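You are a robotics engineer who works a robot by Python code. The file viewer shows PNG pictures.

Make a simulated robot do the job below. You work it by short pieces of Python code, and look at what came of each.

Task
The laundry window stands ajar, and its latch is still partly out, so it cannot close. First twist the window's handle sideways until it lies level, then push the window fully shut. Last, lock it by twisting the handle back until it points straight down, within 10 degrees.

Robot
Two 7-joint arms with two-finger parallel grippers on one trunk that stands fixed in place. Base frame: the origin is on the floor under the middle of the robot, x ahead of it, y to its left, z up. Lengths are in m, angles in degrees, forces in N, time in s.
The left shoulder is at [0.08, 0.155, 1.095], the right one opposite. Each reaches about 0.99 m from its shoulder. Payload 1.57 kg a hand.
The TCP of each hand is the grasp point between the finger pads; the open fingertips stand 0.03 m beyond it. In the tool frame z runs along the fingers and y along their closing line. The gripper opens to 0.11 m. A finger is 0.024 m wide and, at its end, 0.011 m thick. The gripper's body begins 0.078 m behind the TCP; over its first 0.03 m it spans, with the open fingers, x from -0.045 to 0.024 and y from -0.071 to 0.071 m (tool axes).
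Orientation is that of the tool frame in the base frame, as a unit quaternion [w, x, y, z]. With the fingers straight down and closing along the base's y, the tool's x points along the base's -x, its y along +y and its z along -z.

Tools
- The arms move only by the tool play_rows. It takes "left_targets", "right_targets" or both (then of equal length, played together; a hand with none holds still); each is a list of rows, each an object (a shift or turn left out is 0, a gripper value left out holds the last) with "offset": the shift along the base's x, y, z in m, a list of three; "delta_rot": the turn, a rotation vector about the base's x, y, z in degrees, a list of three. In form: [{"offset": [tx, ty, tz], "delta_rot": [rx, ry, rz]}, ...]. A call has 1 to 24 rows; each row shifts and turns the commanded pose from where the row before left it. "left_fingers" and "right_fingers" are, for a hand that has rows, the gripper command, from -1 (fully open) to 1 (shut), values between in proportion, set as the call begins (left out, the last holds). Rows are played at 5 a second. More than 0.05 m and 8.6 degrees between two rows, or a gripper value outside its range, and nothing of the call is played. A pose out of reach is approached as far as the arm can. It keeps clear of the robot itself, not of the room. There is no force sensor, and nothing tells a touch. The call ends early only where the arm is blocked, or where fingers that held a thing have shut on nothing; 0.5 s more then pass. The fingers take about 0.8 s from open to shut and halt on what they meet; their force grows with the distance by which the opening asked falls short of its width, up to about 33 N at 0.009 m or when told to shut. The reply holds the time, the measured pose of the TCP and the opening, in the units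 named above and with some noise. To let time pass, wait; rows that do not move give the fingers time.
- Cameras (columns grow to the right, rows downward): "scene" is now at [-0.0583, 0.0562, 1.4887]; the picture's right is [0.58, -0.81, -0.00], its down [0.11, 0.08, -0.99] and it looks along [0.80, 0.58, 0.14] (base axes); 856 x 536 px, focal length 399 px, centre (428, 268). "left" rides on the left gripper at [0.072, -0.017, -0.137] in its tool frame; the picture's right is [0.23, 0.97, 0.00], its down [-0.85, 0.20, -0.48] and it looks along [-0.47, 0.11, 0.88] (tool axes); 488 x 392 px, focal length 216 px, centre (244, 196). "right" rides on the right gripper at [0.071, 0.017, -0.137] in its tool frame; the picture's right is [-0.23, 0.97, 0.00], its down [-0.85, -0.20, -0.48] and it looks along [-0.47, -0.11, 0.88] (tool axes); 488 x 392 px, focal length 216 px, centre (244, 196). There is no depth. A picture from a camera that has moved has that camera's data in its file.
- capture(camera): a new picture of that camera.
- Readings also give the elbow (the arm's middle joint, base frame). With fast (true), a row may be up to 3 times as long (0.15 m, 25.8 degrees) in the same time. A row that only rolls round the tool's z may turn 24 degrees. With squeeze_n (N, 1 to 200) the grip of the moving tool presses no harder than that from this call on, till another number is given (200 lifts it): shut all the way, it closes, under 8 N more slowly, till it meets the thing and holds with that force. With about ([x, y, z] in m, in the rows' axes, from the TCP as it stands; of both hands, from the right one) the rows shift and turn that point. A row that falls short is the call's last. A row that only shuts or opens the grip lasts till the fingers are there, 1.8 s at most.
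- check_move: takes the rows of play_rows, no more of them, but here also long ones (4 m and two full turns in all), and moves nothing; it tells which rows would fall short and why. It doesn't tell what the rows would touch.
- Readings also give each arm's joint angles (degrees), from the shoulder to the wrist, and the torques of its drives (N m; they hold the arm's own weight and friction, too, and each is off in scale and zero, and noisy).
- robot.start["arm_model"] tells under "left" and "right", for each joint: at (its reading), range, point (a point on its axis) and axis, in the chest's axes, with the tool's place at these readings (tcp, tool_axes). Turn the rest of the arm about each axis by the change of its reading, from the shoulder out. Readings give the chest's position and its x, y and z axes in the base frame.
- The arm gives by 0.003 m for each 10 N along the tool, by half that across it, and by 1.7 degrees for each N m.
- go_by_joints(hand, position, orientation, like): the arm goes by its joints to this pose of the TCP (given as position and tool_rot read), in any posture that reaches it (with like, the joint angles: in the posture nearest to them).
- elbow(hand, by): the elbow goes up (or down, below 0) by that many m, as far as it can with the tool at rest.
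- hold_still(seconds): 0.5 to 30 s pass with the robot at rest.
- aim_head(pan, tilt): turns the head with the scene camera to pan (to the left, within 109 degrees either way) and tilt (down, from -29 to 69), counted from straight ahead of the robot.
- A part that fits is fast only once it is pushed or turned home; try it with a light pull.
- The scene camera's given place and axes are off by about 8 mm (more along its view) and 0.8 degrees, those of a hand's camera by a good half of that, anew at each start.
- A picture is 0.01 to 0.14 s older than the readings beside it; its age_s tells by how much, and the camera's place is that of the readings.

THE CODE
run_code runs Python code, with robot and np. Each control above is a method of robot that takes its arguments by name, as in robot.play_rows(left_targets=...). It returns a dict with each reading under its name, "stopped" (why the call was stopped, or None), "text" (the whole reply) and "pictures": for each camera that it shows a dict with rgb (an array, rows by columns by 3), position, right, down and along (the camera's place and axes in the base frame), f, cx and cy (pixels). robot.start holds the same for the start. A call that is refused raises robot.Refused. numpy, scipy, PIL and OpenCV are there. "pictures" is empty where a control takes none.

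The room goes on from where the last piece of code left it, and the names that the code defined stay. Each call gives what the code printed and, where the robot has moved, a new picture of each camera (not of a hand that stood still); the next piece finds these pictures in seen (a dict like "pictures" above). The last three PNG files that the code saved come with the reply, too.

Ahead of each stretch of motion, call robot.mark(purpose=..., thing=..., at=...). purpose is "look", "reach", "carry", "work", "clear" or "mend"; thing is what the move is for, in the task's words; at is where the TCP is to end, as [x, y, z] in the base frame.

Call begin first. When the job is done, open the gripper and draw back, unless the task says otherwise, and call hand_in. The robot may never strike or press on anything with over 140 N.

Request:
begin()

```text
The code runs in /workdir/runs/start0.
time_s: 0.0
left_position: [0.4949, 0.1539, 1.3405]
left_tool_rot: [-0.001, -0.001, 1.0, 0.0]
left_opening: 0.1098
left_joint angles: [-13.6, 6.5, -3.4, 73.6, -8.8, 101.4, 8.7]
left_joint torques: [-1.63, -11.55, 1.08, -7.82, 0.0, -0.09, -0.04]
left_elbow: [0.1573, 0.1987, 1.4754]
right_position: [0.495, -0.1551, 1.3403]
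right_tool_rot: [-0.001, 0.0, 1.0, 0.0]
right_opening: 0.1101
right_joint angles: [-12.4, 6.4, -1.9, 73.6, -9.0, 101.4, 8.8]
right_joint torques: [-3.5, -11.52, 1.01, -8.08, -0.1, 0.14, -0.07]
right_elbow: [0.1597, -0.1989, 1.4788]
chest position: [0.0826, 0.0004, 1.095]
chest axes: [[1.0, 0.0, -0.0026], [0.0, 1.0, 0.0], [0.0026, 0.0, 1.0]]
head pan, tilt: [35.8, -8.0]
at 0 s; pictures: scene, right, left
```

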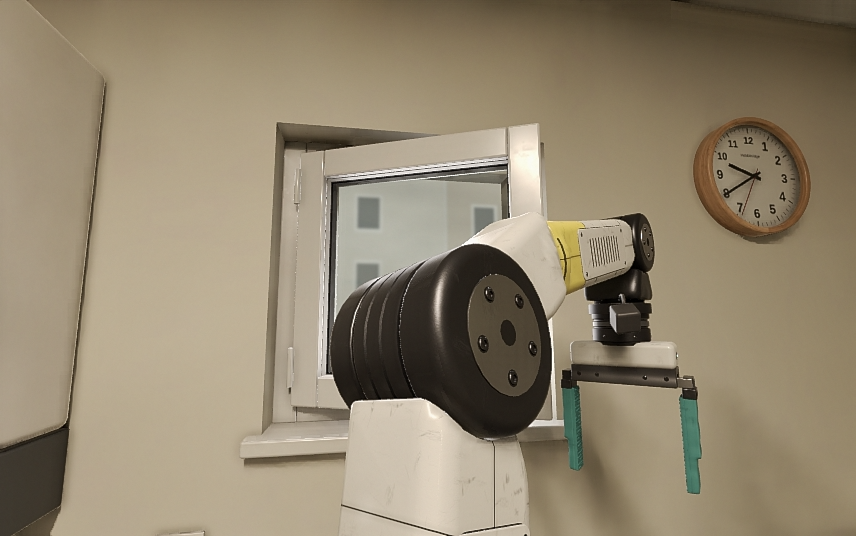

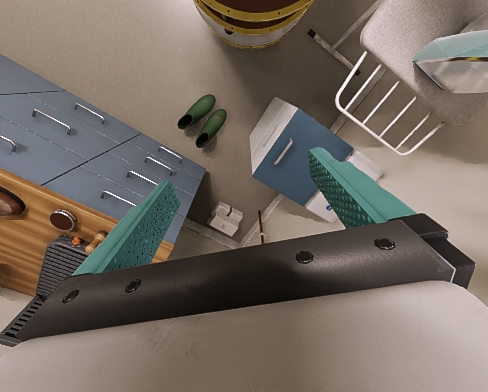

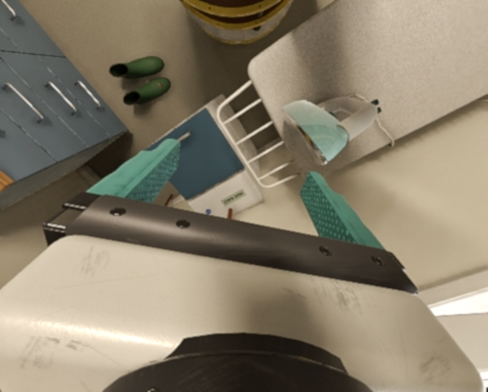

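```python
import pprint
s=robot.start
print(s.keys())
print(s['text'])
pprint.pprint(s['arm_model'])
for k,p in s['pictures'].items():
    print(k,{a:b for a,b in p.items() if a!='rgb'})
from PIL import Image
Image.fromarray(s['pictures']['scene']['rgb']).crop((220,90,660,480)).resize((1320,1170),Image.LANCZOS).save('a.png')
```

```text
dict_keys(['stopped', 'text', 'time_s', 'left_position', 'left_tool_rot', 'left_opening', 'left_joint angles', 'left_joint torques', 'left_elbow', 'right_position', 'right_tool_rot', 'right_opening', 'right_joint angles', 'right_joint torques', 'right_elbow', 'chest position', 'chest axes', 'head pan, tilt', 'pictures', 'arm_model'])
time_s: 0.0
left_position: [0.4949, 0.1539, 1.3405]
left_tool_rot: [-0.001, -0.001, 1.0, 0.0]
left_opening: 0.1098
left_joint angles: [-13.6, 6.5, -3.4, 73.6, -8.8, 101.4, 8.7]
left_joint torques: [-1.63, -11.55, 1.08, -7.82, 0.0, -0.09, -0.04]
left_elbow: [0.1573, 0.1987, 1.4754]
right_position: [0.495, -0.1551, 1.3403]
right_tool_rot: [-0.001, 0.0, 1.0, 0.0]
right_opening: 0.1101
right_joint angles: [-12.4, 6.4, -1.9, 73.6, -9.0, 101.4, 8.8]
right_joint torques: [-3.5, -11.52, 1.01, -8.08, -0.1, 0.14, -0.07]
right_elbow: [0.1597, -0.1989, 1.4788]
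chest position: [0.0826, 0.0004, 1.095]
chest axes: [[1.0, 0.0, -0.0026], [0.0, 1.0, 0.0], [0.0026, 0.0, 1.0]]
head pan, tilt: [35.8, -8.0]
{'left': {'at': [-13.65, 6.45, -3.35, 73.59, -8.84, 101.4, 8.66],
          'axis': [[-0.0026, 0.1593, 0.9872],
                   [0.2364, 0.9594, -0.1542],
                   [-0.1066, -0.1321, -0.9855],
                   [0.1795, 0.9723, -0.1498],
                   [-0.9682, 0.1476, -0.2017],
                   [0.1506, 0.9886, 0.0007],
                   [-0.0041, -0.0001, 1.0]],
          'point': [[-0.0025, 0.1311, -0.1478],
                    [-0.0028, 0.155, 0.0003],
                    [0.0097, 0.1705, 0.1163],
                    [0.0767, 0.1994, 0.3837],
                    [0.1777, 0.1899, 0.4435],
                    [0.4067, 0.155, 0.4912],
                    [0.407, 0.155, 0.4212]],
          'range': [[-129.0, 129.0],
                    [-84.0, 118.0],
                    [-147.0, 147.0],
                    [2.0, 147.0],
                    [-164.0, 164.0],
                    [-115.0, 115.0],
                    [-172.0, 172.0]],
          'slides': [False, False, False, False, False, False, False],
          'tcp': [0.4077, 0.155, 0.2482],
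          'tool_axes': [[-1.0, 0.0001, -0.0041],
                        [0.0001, 1.0, 0.0001],
                        [0.0041, 0.0001, -1.0]]},
 'right': {'at': [-12.39, 6.44, -1.9, 73.59, -9.0, 101.43, 8.82],
           'axis': [[0.0026, 0.1593, -0.9872],
                    [-0.215, 0.9642, 0.1551],
                    [0.1071, -0.1345, 0.9851],
                    [-0.1827, 0.9713, 0.1525],
                    [0.9677, 0.1503, 0.2022],
                    [-0.1533, 0.9882, -0.0007],
                    [0.0041, -0.0001, -1.0]],
           'point': [[-0.0025, -0.1311, -0.1478],
                     [-0.0028, -0.155, 0.0003],
                     [0.0098, -0.1708, 0.1162],
                     [0.0768, -0.2002, 0.3836],
                     [0.1778, -0.1906, 0.4434],
                     [0.4067, -0.155, 0.4912],
                     [0.407, -0.155, 0.4212]],
           'range': [[-129.0, 129.0],
                     [-84.0, 118.0],
                     [-147.0, 147.0],
                     [2.0, 147.0],
                     [-164.0, 164.0],
                     [-115.0, 115.0],
                     [-172.0, 172.0]],
           'slides': [False, False, False, False, False, False, False],
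           'tcp': [0.4077, -0.1551, 0.2482],
           'tool_axes': [[-1.0, 0.0, -0.0041],
                         [0.0, 1.0, -0.0001],
                         [0.0041, -0.0001, -1.0]]}}
scene {'position': array([-0.0583,  0.0562,  1.4887]), 'right': array([ 0.5847, -0.8113, -0.0015]), 'down': array([ 0.1098,  0.081 , -0.9906]), 'along': array([0.8038, 0.579 , 0.1364]), 'f': 398.7, 'cx': 428.0, 'cy': 268.0, 'age_s': 0.03}
right {'position': array([ 0.424 , -0.1376,  1.477 ]), 'right': array([ 2.282e-01,  9.736e-01, -6.000e-04]), 'down': array([ 0.8554, -0.2002,  0.4777]), 'along': array([ 0.465 , -0.1095, -0.8786]), 'f': 216.2, 'cx': 244.0, 'cy': 196.0, 'age_s': 0.03}
left {'position': array([0.4237, 0.1385, 1.4765]), 'right': array([-2.279e-01,  9.737e-01, -3.000e-04]), 'down': array([0.8555, 0.2003, 0.4775]), 'along': array([ 0.465 ,  0.1085, -0.8787]), 'f': 216.2, 'cx': 244.0, 'cy': 196.0, 'age_s': 0.035}
at 0 s; pictures: a.png
```

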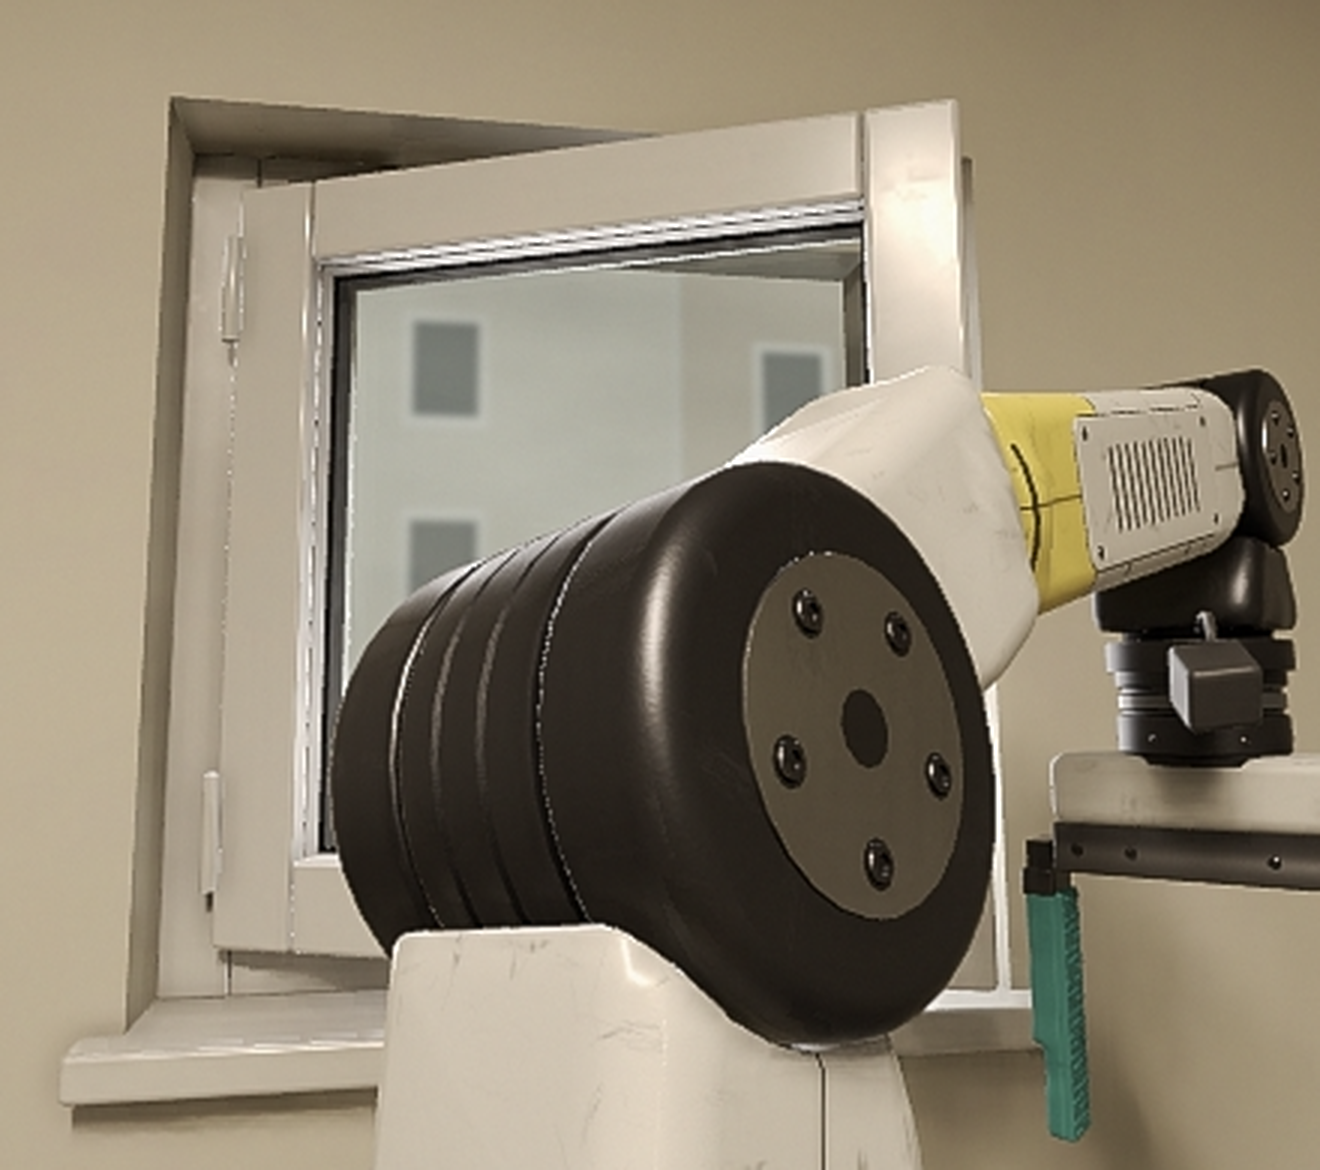

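```python
from scipy.spatial.transform import Rotation as Rot
from scipy.optimize import least_squares
import cv2
np.set_printoptions(precision=4,suppress=True)
def ray(p,u,v):
    d=np.array(p['along'])+np.array(p['right'])*(u-p['cx'])/p['f']+np.array(p['down'])*(v-p['cy'])/p['f']
    return d/np.linalg.norm(d)
def proj(p,X):
    d=np.array(X)-p['position']
    z=d@p['along']
    return np.array([p['cx']+p['f']*(d@p['right'])/z,p['cy']+p['f']*(d@p['down'])/z]).T
def hdir(p,a,b):
    n=np.cross(ray(p,*a),ray(p,*b)); d=np.cross(n,[0,0,1]); d/=np.linalg.norm(d)
    if d@p['right']<0:d=-d
    return d,np.degrees(np.arctan2(d[1],d[0]))
def crop(p,box,k,name,grid=None):
    from PIL import ImageDraw
    im=Image.fromarray(p['rgb']).crop(box).resize(((box[2]-box[0])*k,(box[3]-box[1])*k),Image.BICUBIC)
    if grid:
        d=ImageDraw.Draw(im)
        for u in range(-(-box[0]//grid)*grid,box[2],grid):
            x=(u-box[0]+.5)*k; d.line([(x,0),(x,8)],fill=(255,0,0)); d.text((x+2,8),str(u),fill=(255,0,0))
            for v in range(-(-box[1]//grid)*grid,box[3],grid):
                y=(v-box[1]+.5)*k; d.point([(x,y),(x+1,y),(x,y+1),(x+1,y+1)],fill=(255,0,0))
        for v in range(-(-box[1]//grid)*grid,box[3],grid):
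            y=(v-box[1]+.5)*k; d.line([(0,y),(8,y)],fill=(255,0,0)); d.text((10,y-4),str(v),fill=(255,0,0))
    im.save(name)
S0=s['pictures']['scene'];L0=s['pictures']['left'];R0=s['pictures']['right']
c=lambda x,y:(220+x/3,90+y/3)
print('wall top',hdir(S0,c(172,97),c(655,135)))
print('sash top',hdir(S0,c(245,188),c(955,100)))
print('sill',hdir(S0,c(62,1104),c(1030,1048)))
print('ceiling',hdir(S0,(690,3),(856,27)))
print(ray(S0,*c(955,100)),ray(S0,*c(245,188)),ray(S0,*c(215,947)))
crop(L0,(288,192,488,392),5,'b.png',20)
Image.fromarray(L0['rgb']).resize((1464,1176),Image.BICUBIC).save('c.png')
```

```text
wall top (array([ 0.7129, -0.7012,  0.    ]), np.float64(-44.52736575523385))
sash top (array([ 0.3571, -0.9341,  0.    ]), np.float64(-69.0758514937465))
sill (array([ 0.7207, -0.6933, -0.    ]), np.float64(-43.89150657664912))
ceiling (array([ 0.7083, -0.7059,  0.    ]), np.float64(-44.89960978174132))
[0.8422 0.2958 0.4507] [0.5393 0.7468 0.3891] [ 0.5772  0.7955 -0.1845]
at 0 s; pictures: b.png, c.png
```

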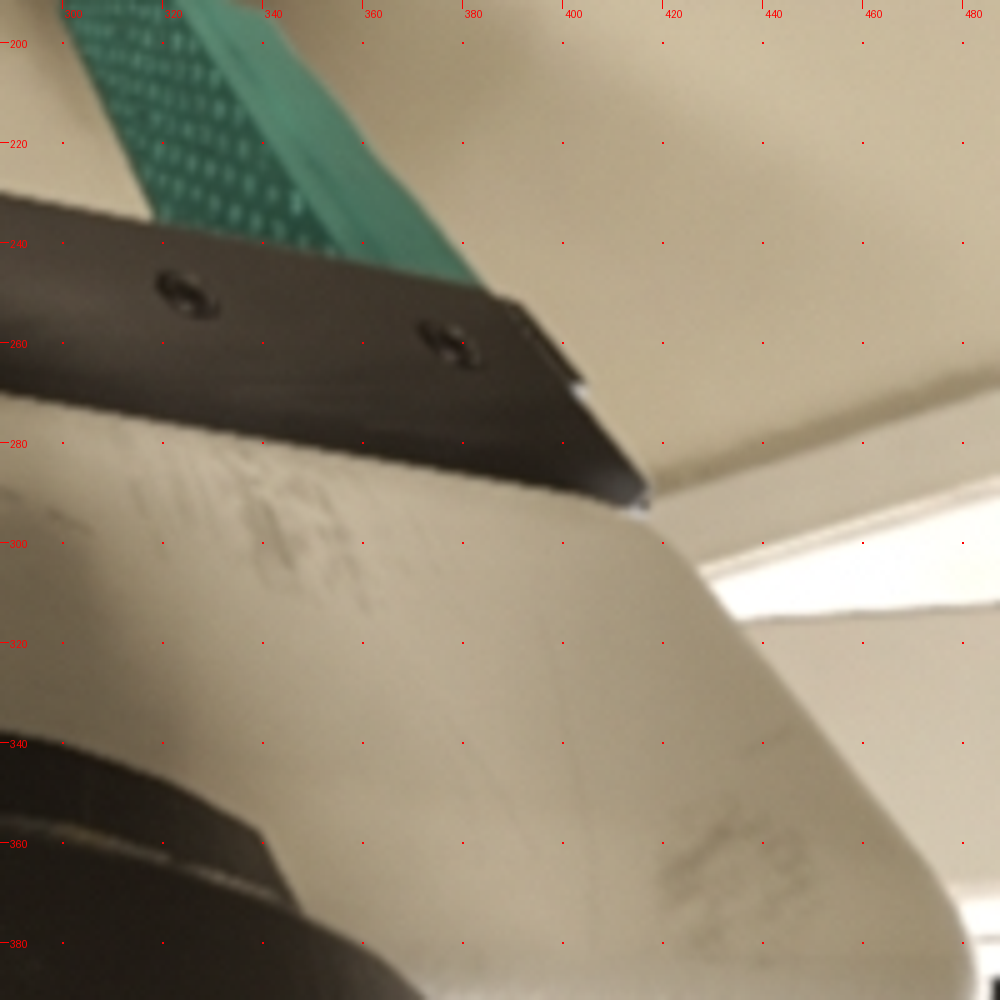

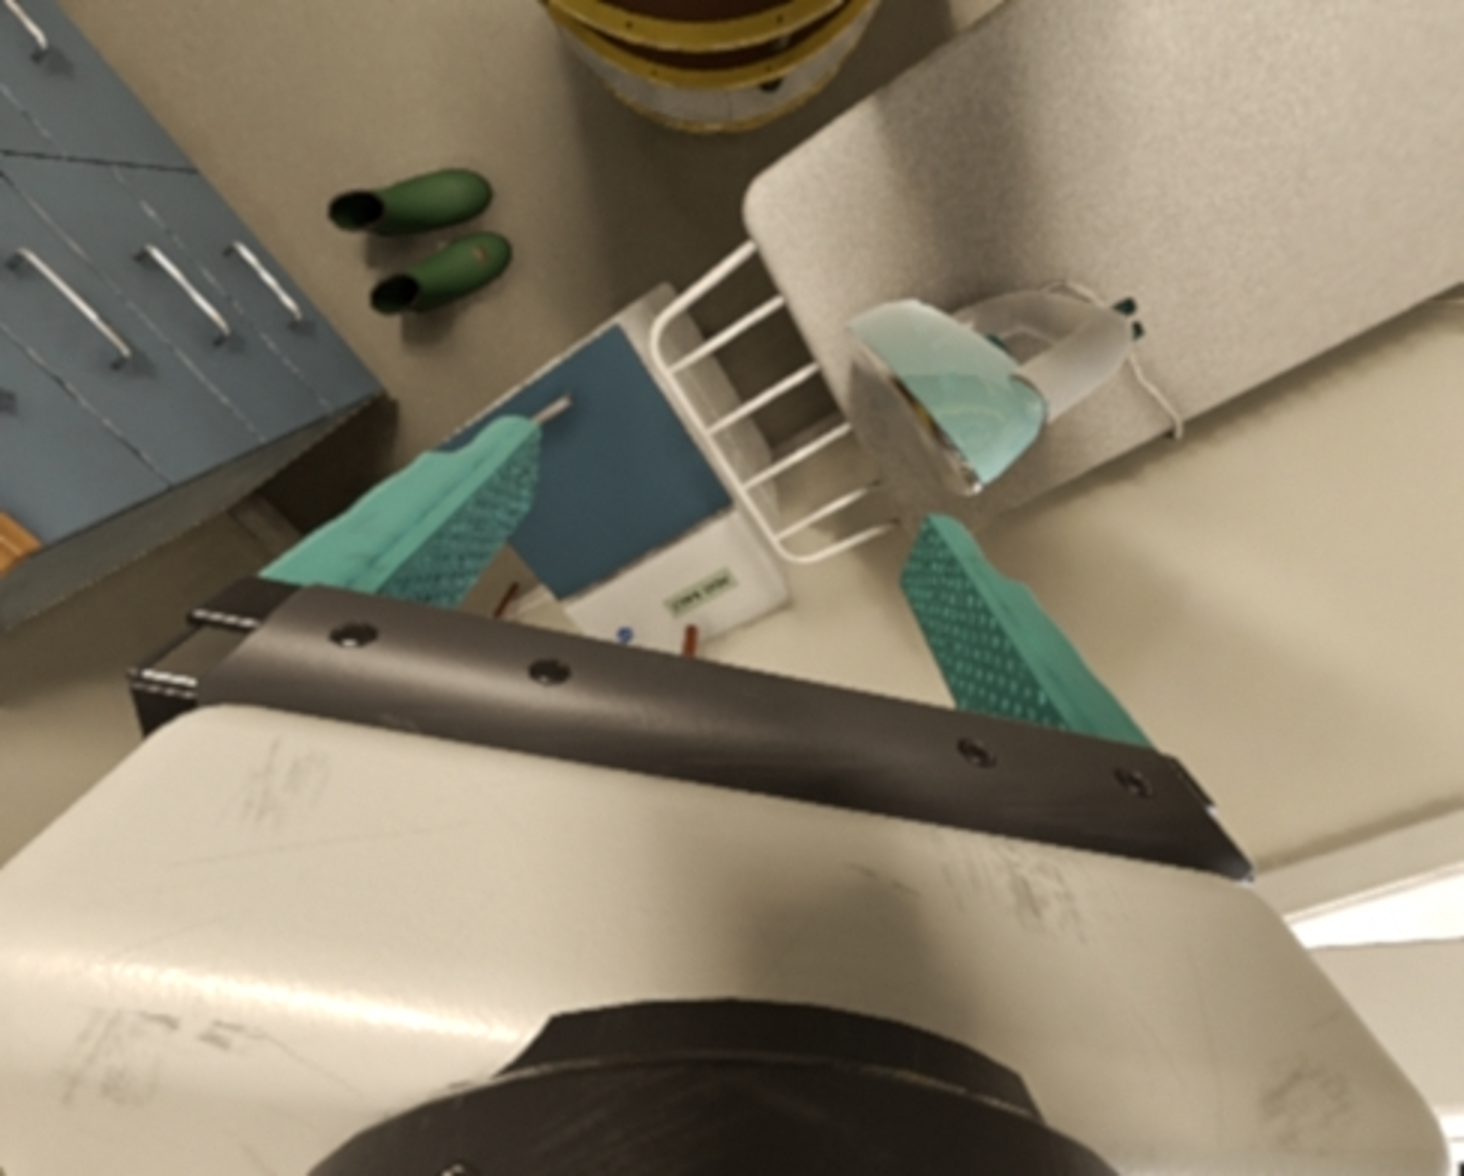

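```python
def tri_line(ang,obs):
    t=np.array([np.cos(np.radians(ang)),np.sin(np.radians(ang)),0]); n=np.array([-t[1],t[0],0])
    A=[];b=[]
    for p,uv in obs:
        r=ray(p,*uv); o=p['position']
        d=np.array([r@n,r[2]]); d/=np.linalg.norm(d); m=np.array([-d[1],d[0]])
        A.append(m);b.append(m@[o@n,o[2]])
    x=np.linalg.lstsq(np.array(A),np.array(b),rcond=None)[0]
    return n,x,np.array(A)@x-b
def onplane(p,uv,n,d):
    r=ray(p,*uv);o=p['position'];return o+r*(d-o@n)/(r@n)
print(hdir(L0,(418,291),(487,270)),hdir(L0,(436,315),(487,312)))
nw,xw,e=tri_line(-44.5,[(L0,(418,291)),(L0,(487,270)),(S0,c(62,1104)),(S0,c(1030,1048))]);print(nw,xw,e)
ns,xs,e=tri_line(-69,[(L0,(436,315)),(L0,(487,312)),(S0,c(215,947)),(S0,c(385,957))]);print(ns,xs,e)
for q in [(215,947),(245,188),(955,100),(865,112),(312,183)]:
    print(q,onplane(S0,c(*q),ns,xs[0]))
print(onplane(S0,c(62,1104),nw,xw[0]))
```

```text
(array([-0.6701,  0.7423, -0.    ]), np.float64(132.0724799448909)) (array([-0.3237,  0.9462, -0.    ]), np.float64(108.88716064573816))
[0.7009 0.7133 0.    ] [0.7809 1.2559] [ 0.0014 -0.0014  0.0009 -0.0009]
[0.9336 0.3584 0.    ] [0.7187 1.32  ] [ 0.0005 -0.0005 -0.      0.0001]
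(215, 947) [0.4692 0.7832 1.3201]
(245, 188) [0.4683 0.7855 1.8687]
(955, 100) [0.6525 0.3058 1.8691]
(865, 112) [0.6321 0.3588 1.8684]
(312, 183) [0.4883 0.7334 1.8662]
[0.3475 0.7534 1.2549]
at 0 s; pictures: none, as the robot has not moved
```

```python
AM=s['arm_model']['left']; CP=np.array(s['chest position']); CA=np.array(s['chest axes']).T
def fk(q):
    R=np.eye(3);t=np.zeros(3);pts=[]
    for i in range(7):
        a=np.array(AM['axis'][i]);a/=np.linalg.norm(a);p=np.array(AM['point'][i])
        pts.append(CP+CA@(R@p+t))
        Ri=Rot.from_rotvec(a*np.radians(q[i]-AM['at'][i])).as_matrix()
        t=R@(p-Ri@p)+t;R=R@Ri
    return CP+CA@(R@np.array(AM['tcp'])+t),CA@R@np.array(AM['tool_axes']).T,np.array(pts)
def q2R(q): return Rot.from_quat([q[1],q[2],q[3],q[0]]).as_matrix()
def R2q(R):
    q=Rot.from_matrix(R).as_quat();return [q[3],q[0],q[1],q[2]]
print(fk(s['left_joint angles']))
def toolR(yaw,pitch,roll):
    # z along yaw, pitched up; roll=0: x down; roll>0: x swings to the left (toward hinge)
    y,p,r=np.radians([yaw,pitch,roll])
    z=np.array([np.cos(y)*np.cos(p),np.sin(y)*np.cos(p),np.sin(p)])
    l=np.array([-np.sin(y),np.cos(y),0]); dn=np.cross(l,z)
    x=np.cos(r)*dn+np.sin(r)*l
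    return np.array([x,np.cross(z,x),z]).T
def rows_from(poses):
    out=[]
    for (p0,R0_),(p1,R1) in zip(poses[:-1],poses[1:]):
        out.append({'offset':[float(v) for v in p1-p0],'delta_rot':[float(v) for v in Rot.from_matrix(R1@R0_.T).as_rotvec(degrees=True)]})
    return out
def ease(n,k=0.6):
    t=np.linspace(0,1,n+1);return (1-k)*t+k*(3*t*t-2*t**3)
def line(p0,R0_,p1,R1,n,k=0.6):
    rv=Rot.from_matrix(R1@R0_.T).as_rotvec()
    return [(p0+(p1-p0)*t,Rot.from_rotvec(rv*t).as_matrix()@R0_) for t in ease(n,k)]
def pose(r): return np.array(r['left_position']),q2R(r['left_tool_rot'])
def tri(obs):
    A=np.zeros((3,3));b=np.zeros(3)
    for p,uv in obs:
        r=ray(p,*uv);M=np.eye(3)-np.outer(r,r);A+=M;b+=M@p['position']
    X=np.linalg.solve(A,b)
    return X,[proj(p,X)-uv for p,uv in obs]
print('iron tip',tri([(L0,(283,108)),(R0,(413,60))]))
print(toolR(21,0,0))
p0,Ra=pose(s)
P=line(p0,Ra,np.array([0.48,0.27,1.46]),toolR(21,12,15),20)
r=robot.check_move(left_targets=rows_from(P));print(r)
```

```text
(array([0.4912, 0.1558, 1.3416]), array([[-1.    , -0.002 ,  0.0001],
       [-0.002 ,  1.    , -0.0002],
       [-0.0001, -0.0002, -1.    ]]), array([[0.0797, 0.1315, 0.9472],
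       [0.0798, 0.1554, 1.0953],
       [0.0927, 0.1709, 1.2113],
       [0.1606, 0.1998, 1.4784],
       [0.2619, 0.1905, 1.5378],
       [0.4911, 0.1559, 1.5846],
       [0.4912, 0.1559, 1.5146]]))
iron tip (array([0.4707, 0.249 , 0.8905]), [array([-0.7647,  2.3132]), array([ 0.3   , -2.8195])])
[[ 0.     -0.3584  0.9336]
 [ 0.      0.9336  0.3584]
 [-1.      0.      0.    ]]
{'stopped': None, 'text': 'every row is in reach', 'every row is in reach': '', 'pictures': {}}
at 0 s; pictures: scene
```

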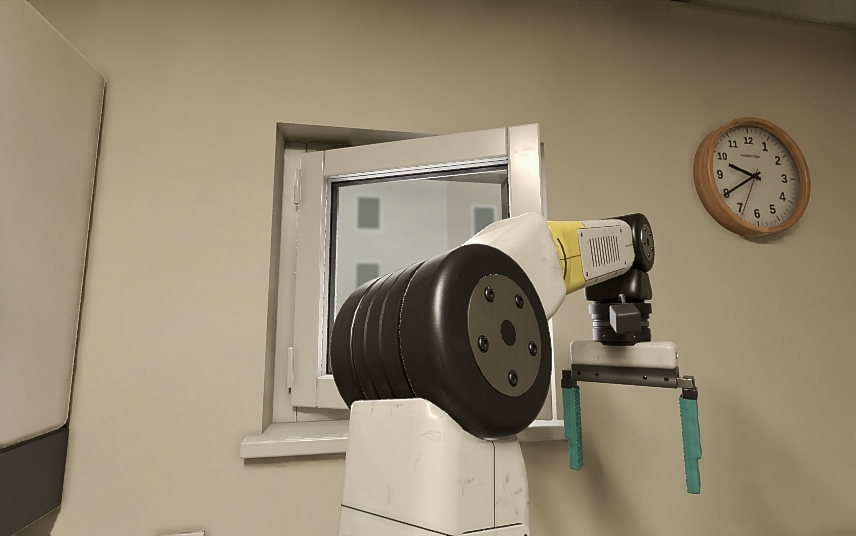

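```python
RG=np.array(AM['range'])
def swivel(pts):
    sh,el,wr=pts[1],pts[3],pts[5]
    a=(wr-sh)/np.linalg.norm(wr-sh); up=np.array([0,0,1.])-a*a[2]; up/=np.linalg.norm(up); lf=np.cross(up,a)
    e=el-sh; return np.degrees(np.arctan2(e@lf,e@up))
def ik(p,R,q0,sw=None):
    def f(q):
        a,b,pts=fk(q)
        e=[*(a-p)*1000,*Rot.from_matrix(b@R.T).as_rotvec(degrees=True)*3]
        if sw is not None:e.append((swivel(pts)-sw)*0.3)
        return np.r_[e,(q-q0)*0.003]
    r=least_squares(f,np.clip(q0,RG[:,0]+.1,RG[:,1]-.1),bounds=(RG[:,0],RG[:,1]));return r.x,np.linalg.norm(r.fun[:6])
q0=np.array(s['left_joint angles'])
np.set_printoptions(precision=3,suppress=True,linewidth=170)
seq=[([0.48,0.27,1.52],toolR(21,10,25)),([0.60,0.33,1.56],toolR(21,0,45)),([0.59,0.35,1.59],toolR(21,0,90)),([0.76,0.44,1.59],toolR(45,0,90)),([0.783,0.413,1.55],toolR(45,0,0))]
for sw in [10,40,60,80,100]:
    q=q0;print('sw',sw)
    for p,R in seq:
        q,e=ik(np.array(p),R,q,sw);pts=fk(q)[2]
        print(q.round(0),round(e,1),'el',pts[3],proj(S0,pts[3]).round(),'wr',pts[5],proj(S0,pts[5]).round(),proj(S0,p).round())
```

```text
sw 10
[   8.  -32.    9.  123. -124.   24.   93.] 0.0 el [-0.092  0.181  1.449] [-787.  727.] wr [0.257 0.184 1.478] [526. 336.] [528. 300.]
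[ 24. -13.  16.  95. -70.  14.  19.] 0.0 el [0.036 0.187 1.486] [293. 331.] wr [0.373 0.243 1.56 ] [514. 261.] [521. 282.]
[ 29. -13.  17.  90. -41.  13. -55.] 0.0 el [0.039 0.183 1.486] [306. 330.] wr [0.363 0.263 1.59 ] [494. 236.] [507. 265.]
[  2.  25.  -4.  42. -72.  42. -33.] 0.0 el [0.282 0.218 1.427] [504. 391.] wr [0.588 0.268 1.59 ] [553. 261.] [502. 277.]
[ -1.  26.  -4.  49. -82.  42.  69.] 0.0 el [0.285 0.21  1.427] [514. 392.] wr [0.611 0.241 1.55 ] [575. 285.] [519. 295.]
sw 40
[ -39.  -33.  -14.  123. -116.   48.   70.] 0.0 el [-0.056  0.332  1.421] [-152.  503.] wr [0.257 0.184 1.478] [526. 336.] [528. 300.]
[-56. -19. -40.  95. -95.  37.  26.] 0.0 el [0.046 0.31  1.456] [172. 381.] wr [0.373 0.243 1.56 ] [514. 261.] [521. 282.]
[-51. -18. -38.  90. -85.  34. -30.] 0.0 el [0.041 0.3   1.46 ] [170. 377.] wr [0.363 0.263 1.59 ] [494. 236.] [507. 265.]
[  23.   29.   43.   42. -100.   53.  -32.] 0.0 el [0.287 0.265 1.412] [461. 402.] wr [0.588 0.268 1.59 ] [553. 261.] [502. 277.]
[  23.   30.   45.   49. -108.   55.   67.] 0.0 el [0.293 0.267 1.407] [462. 406.] wr [0.611 0.241 1.55 ] [575. 285.] [519. 295.]
sw 60
[ -66.  -39.  -25.  123. -119.   64.   59.] 0.0 el [0.006 0.41  1.386] [ 18. 493.] wr [0.257 0.184 1.478] [526. 336.] [528. 300.]
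[ -81.  -29.  -49.   95. -105.   52.   22.] 0.0 el [0.083 0.379 1.42 ] [182. 418.] wr [0.373 0.243 1.56 ] [514. 261.] [521. 282.]
[-77. -27. -47.  90. -98.  48. -30.] 0.0 el [0.071 0.367 1.427] [173. 413.] wr [0.363 0.263 1.59 ] [494. 236.] [507. 265.]
[-129.  -35.  -91.   62. -127.   57.  -28.] 33.4 el [0.253 0.357 1.386] [368. 423.] wr [0.551 0.295 1.559] [530. 278.] [502. 277.]
[-129.  -38.  -91.   68. -131.   59.   68.] 38.2 el [0.261 0.366 1.374] [367. 432.] wr [0.566 0.276 1.521] [546. 303.] [519. 295.]
sw 80
[ -88.  -46.  -30.  123. -123.   80.   50.] 0.0 el [0.089 0.461 1.344] [138. 498.] wr [0.257 0.184 1.478] [526. 336.] [528. 300.]
[ -98.  -39.  -48.   95. -115.   66.   16.] 0.0 el [0.138 0.426 1.376] [222. 451.] wr [0.373 0.243 1.56 ] [514. 261.] [521. 282.]
[ -94.  -37.  -47.   90. -109.   63.  -35.] 0.0 el [0.122 0.416 1.388] [209. 443.] wr [0.363 0.263 1.59 ] [494. 236.] [507. 265.]
[-129.  -36.  -89.   62. -128.   58.  -29.] 33.4 el [0.255 0.36  1.383] [368. 426.] wr [0.551 0.295 1.559] [530. 278.] [502. 277.]
[-129.  -39.  -89.   68. -132.   59.   68.] 38.2 el [0.264 0.368 1.371] [367. 435.] wr [0.566 0.276 1.52 ] [546. 303.] [519. 295.]
sw 100
[-106.  -55.  -31.  123. -131.   95.   38.] 0.0 el [0.183 0.476 1.299] [235. 508.] wr [0.257 0.184 1.478] [526. 336.] [528. 300.]
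[-112.  -49.  -44.   95. -125.   80.    8.] 0.0 el [0.207 0.446 1.329] [274. 477.] wr [0.373 0.243 1.56 ] [514. 261.] [521. 282.]
[-108.  -46.  -43.   90. -120.   76.  -41.] 0.0 el [0.186 0.44  1.346] [260. 467.] wr [0.363 0.263 1.59 ] [494. 236.] [507. 265.]
[-129.  -37.  -87.   62. -129.   58.  -29.] 33.5 el [0.258 0.362 1.379] [367. 429.] wr [0.551 0.295 1.559] [529. 278.] [502. 277.]
[-129.  -40.  -88.   68. -133.   60.   67.] 38.3 el [0.266 0.37  1.368] [367. 437.] wr [0.566 0.276 1.52 ] [546. 303.] [519. 295.]
at 0 s; pictures: none, as the robot has not moved
```

```python
Hn=np.array([0.466,0.787,0])
def swing(p,R,a):
    Z=Rot.from_euler('z',a,degrees=True).as_matrix();return Hn+Z@(p-Hn),Z@R
for zh in [1.55,1.595]:
  for pit in [0,10]:
    ax=np.array([0.642,0.332,zh])-0.045*ns
    def g(roll): 
        R=toolR(21,0,roll);return ax+0.04*R[:,0],R@Rot.from_euler('y',-pit,degrees=True).as_matrix()
    P=[pose(s),(np.array([0.51,0.26,1.44]),toolR(21,0,15)),(g(45)[0]-0.08*ns,g(45)[1]),g(45),g(70),g(90)]+[swing(*g(90),a) for a in (6,12,18,24.5)]+[swing(*g(a),24.5) for a in (60,30,0)]
    print(zh,pit,robot.check_move(left_targets=rows_from(P))['text'])
for sw in [10,30,50,70]:
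    q,e=ik(np.array([0.51,0.26,1.44]),toolR(21,0,15),q0,sw);pts=fk(q)[2]
    print(q.round(0),round(e,1),'el',pts[3],proj(S0,pts[3]).round(),'wr',pts[5],proj(S0,pts[5]).round())
```

```text
1.55 0 every row is in reach
1.55 10 every row is in reach
1.595 0 every row is in reach
1.595 10 every row is in reach
[   4.  -27.    9.  127. -114.   27.   96.] 0.0 el [-0.065  0.197  1.459] [-229.  489.] wr [0.283 0.173 1.44 ] [553. 381.]
[ -33.  -28.  -13.  127. -111.   44.   84.] 0.0 el [-0.042  0.301  1.44 ] [-82. 455.] wr [0.283 0.173 1.44 ] [553. 381.]
[ -63.  -34.  -29.  127. -113.   62.   75.] 0.0 el [0.01  0.389 1.405] [ 40. 466.] wr [0.283 0.173 1.44 ] [553. 381.]
[ -86.  -44.  -36.  127. -117.   79.   67.] 0.0 el [0.086 0.45  1.357] [140. 486.] wr [0.283 0.173 1.44 ] [553. 381.]
at 0 s; pictures: scene
```

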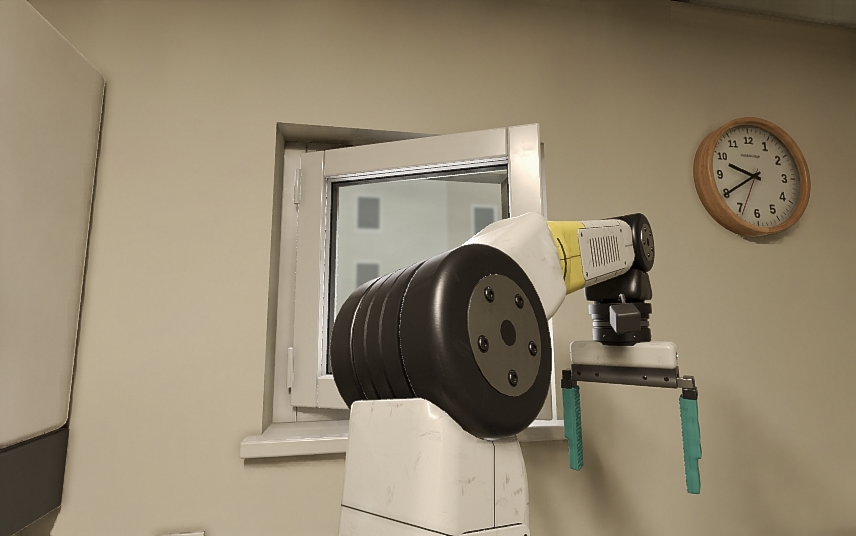

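```python
p1=np.array([0.495,0.265,1.47]);R1=toolR(21,14,18)
P=line(*pose(s),p1,R1,18,0.6)
robot.mark(purpose='reach',thing="window's handle",at=p1.tolist())
r1=robot.play_rows(left_targets=rows_from(P));print(r1['text'])
cmd=(p1,R1)
```

```text
time_s: 4.7
left_position: [0.4928, 0.2656, 1.4699]
left_tool_rot: [0.742, -0.014, 0.616, 0.264]
left_opening: 0.1098
left_joint angles: [-5.9, -28.8, 0.6, 132.4, -140.4, 39.3, 112.7]
left_joint torques: [0.28, -0.76, 1.23, -9.31, -0.59, 0.68, -0.07]
left_elbow: [-0.0761, 0.2269, 1.4478]
right_position: [0.4947, -0.1548, 1.3402]
right_tool_rot: [-0.001, 0.0, 1.0, 0.0]
right_opening: 0.1101
right_joint angles: [-12.4, 6.6, -1.9, 73.5, -9.0, 101.5, 8.8]
right_joint torques: [-3.44, -11.38, 1.08, -8.22, -0.09, 0.15, -0.05]
right_elbow: [0.1617, -0.1984, 1.4803]
left joints allow a turn about the tool's z of: [60.0, -140.0]
chest position: [0.0821, 0.0007, 1.0933]
chest axes: [[1.0, 0.0, -0.0018], [0.0, 1.0, -0.0001], [0.0018, 0.0001, 1.0]]
head pan, tilt: [35.8, -8.0]
at 5 s; pictures: scene, left
```

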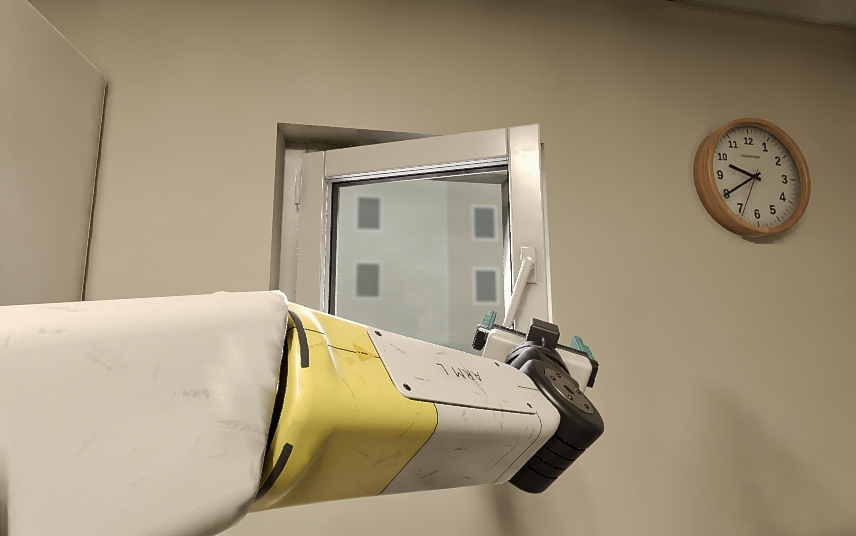

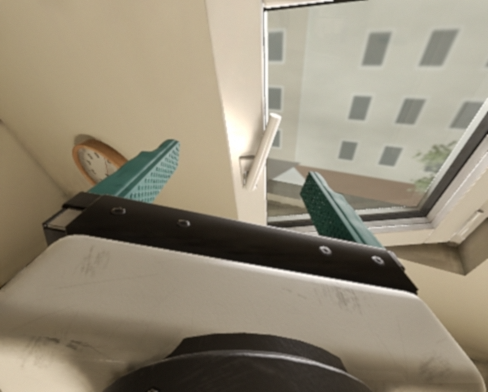

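```python
def avg(cam,n=5):
    ps=[robot.capture(camera=cam)['pictures'][cam] for _ in range(n)]
    p=dict(ps[0]);p['rgb']=np.mean([q['rgb'].astype(float) for q in ps],0).round().astype(np.uint8)
    for k in ['position','right','down','along']:p[k]=np.mean([q[k] for q in ps],0)
    return p
S1=avg('scene',3);L1=avg('left',3)
for p in (S1,L1,seen['left']):print({a:b for a,b in p.items() if a!='rgb'})
crop(S1,(470,230,580,345),9,'a.png',10)
crop(L1,(210,100,310,205),10,'b.png',10)
crop(L1,(188,0,488,300),4,'c.png',20)
```

```text
{'position': array([-0.059,  0.056,  1.489]), 'right': array([ 0.585, -0.811, -0.001]), 'down': array([ 0.111,  0.081, -0.991]), 'along': array([0.804, 0.579, 0.137]), 'f': 398.7, 'cx': 428.0, 'cy': 268.0, 'age_s': 0.03}
{'position': array([0.383, 0.232, 1.366]), 'right': array([-0.373,  0.924,  0.087]), 'down': array([-0.603, -0.313,  0.734]), 'along': array([0.705, 0.221, 0.674]), 'f': 216.2, 'cx': 244.0, 'cy': 196.0, 'age_s': 0.036}
{'position': array([0.383, 0.232, 1.366]), 'right': array([-0.373,  0.924,  0.087]), 'down': array([-0.603, -0.313,  0.734]), 'along': array([0.705, 0.221, 0.674]), 'f': 216.2, 'cx': 244.0, 'cy': 196.0, 'age_s': 0.036}
at 5 s; pictures: a.png, b.png, c.png
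```

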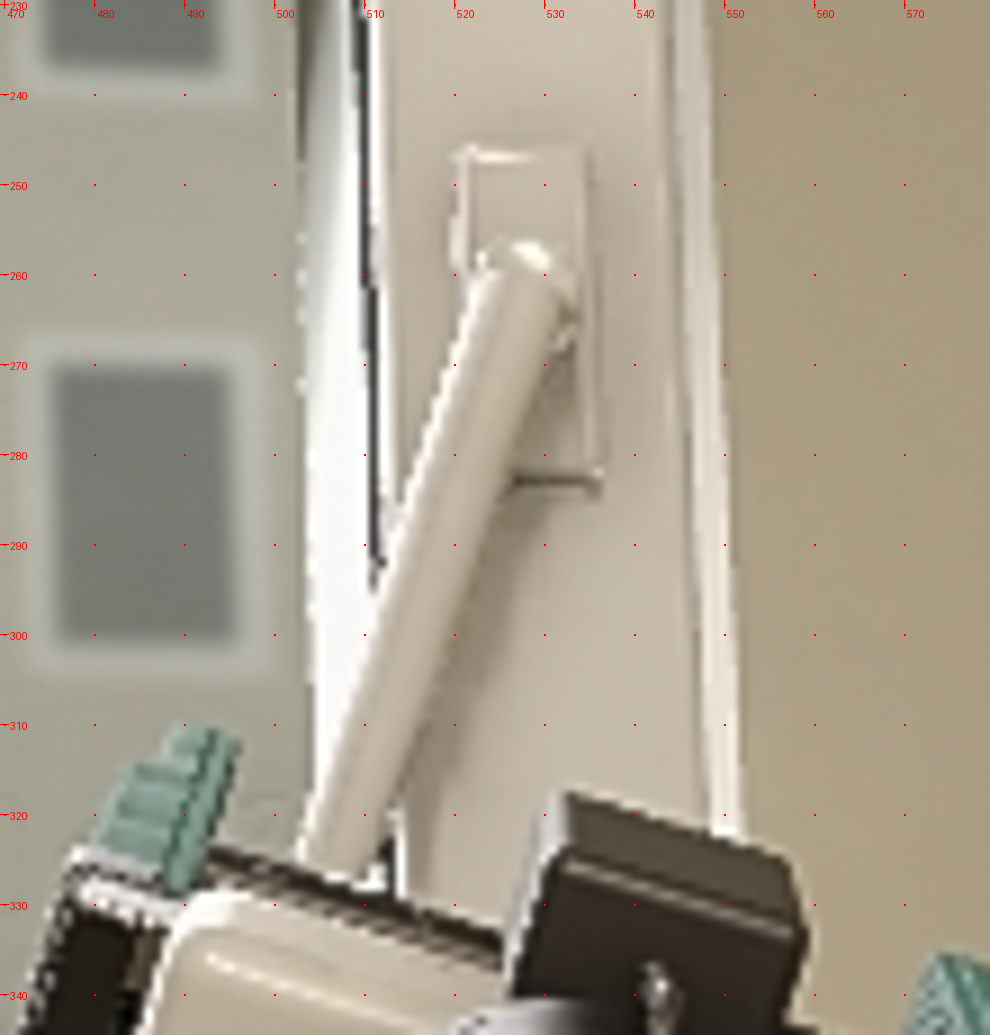

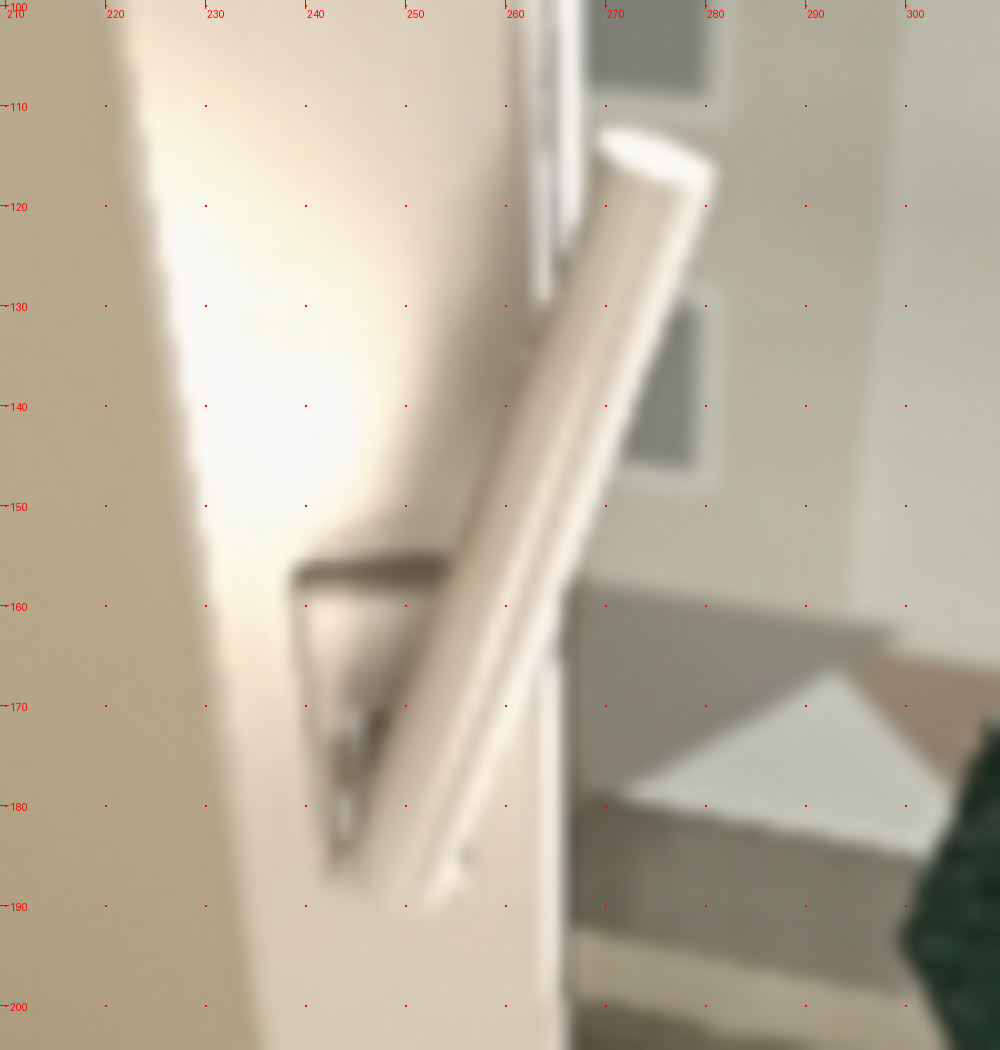

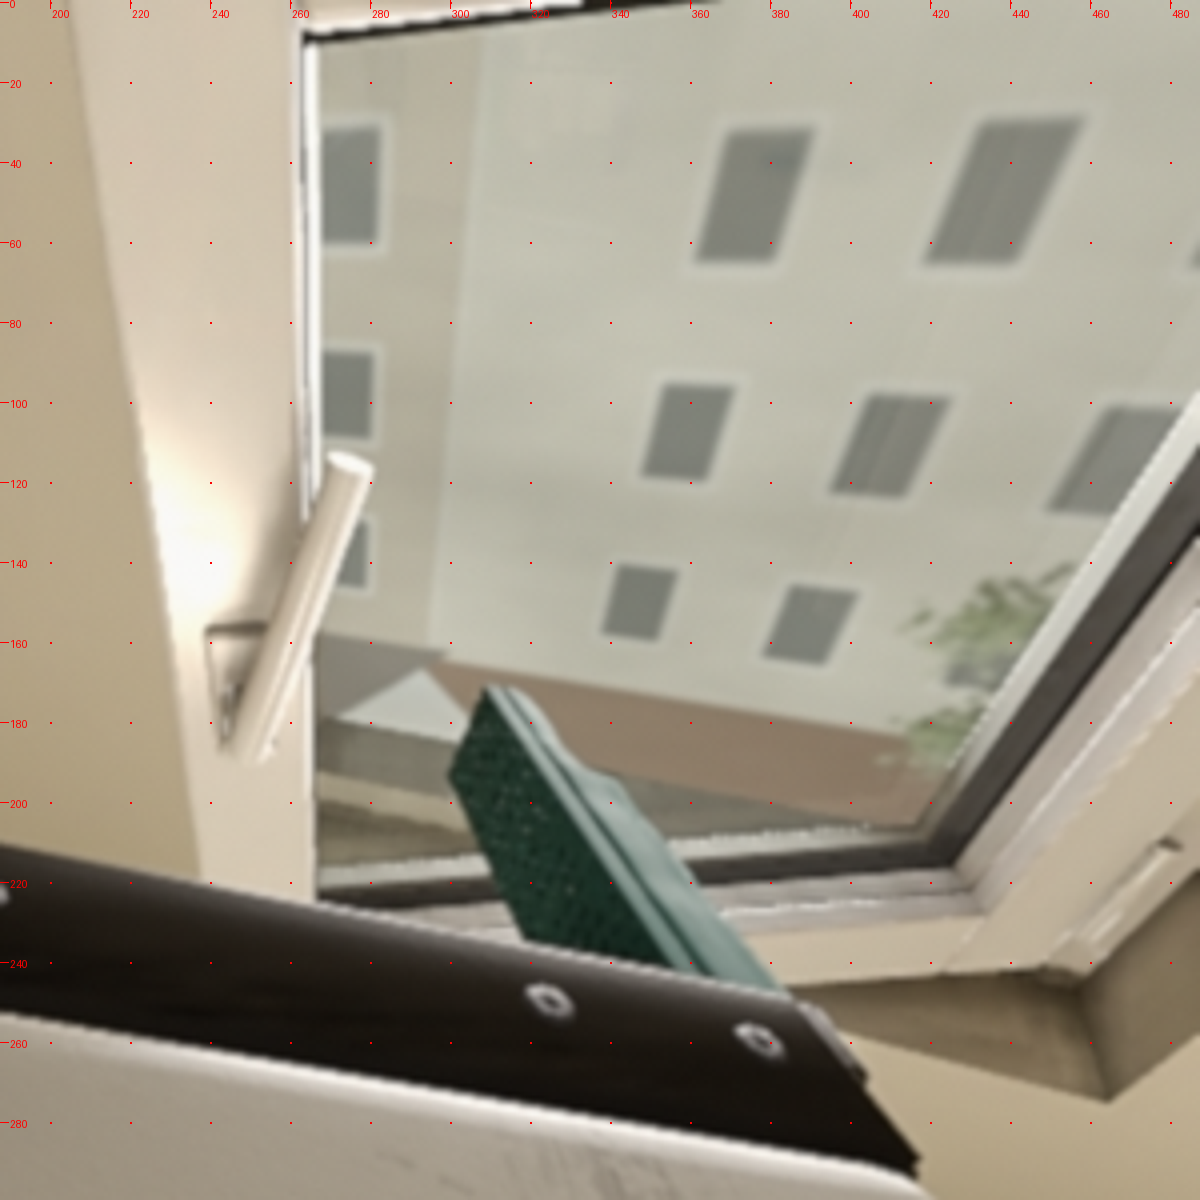

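```python
ts=np.array([ns[1],-ns[0],0])
def show(nm,obs):
    X,e=tri(obs);print(nm,X,'n',round(X@ns,4),'t',round(X@ts,4),np.array(e).round(1).tolist());return X
show('plate br front',[(S1,(535.5,282.3)),(L1,(238.7,158.5))])
show('lever top',[(S1,(528,257)),(L1,(248,189.5))])
show('lever tip',[(S1,(506.5,328)),(L1,(275,116))])
show('recess TL',[(S1,(277,122.5)),(L1,(464.5,274.5))])
show('glass TL',[(S1,(332,183)),(L1,(425,215))])
show('sash joint TL',[(S1,(324,151)),(L1,(424,242.5))])
crop(S1,(265,110,355,220),10,'a.png',10)
crop(L1,(398,185,488,285),10,'b.png',10)
crop(S0,(235,335,345,465),8,'c.png',10)
```

```text
plate br front [0.679 0.329 1.565] n 0.7519 t -0.0636 [[2.8, 0.2], [3.1, 0.0]]
lever top [0.648 0.329 1.611] n 0.7229 t -0.0753 [[3.0, 0.1], [3.1, -0.1]]
lever tip [0.623 0.366 1.48 ] n 0.7123 t -0.1184 [[2.6, -0.3], [3.7, -0.7]]
recess TL [0.44  0.836 1.949] n 0.7098 t -0.6225 [[2.5, -1.8], [3.6, -0.4]]
glass TL [0.579 0.804 1.839] n 0.8288 t -0.5435 [[2.2, -1.5], [3.0, -0.8]]
sash joint TL [0.538 0.788 1.903] n 0.7847 t -0.5433 [[2.3, -1.5], [2.9, -0.6]]
at 5 s; pictures: a.png, b.png, c.png
```

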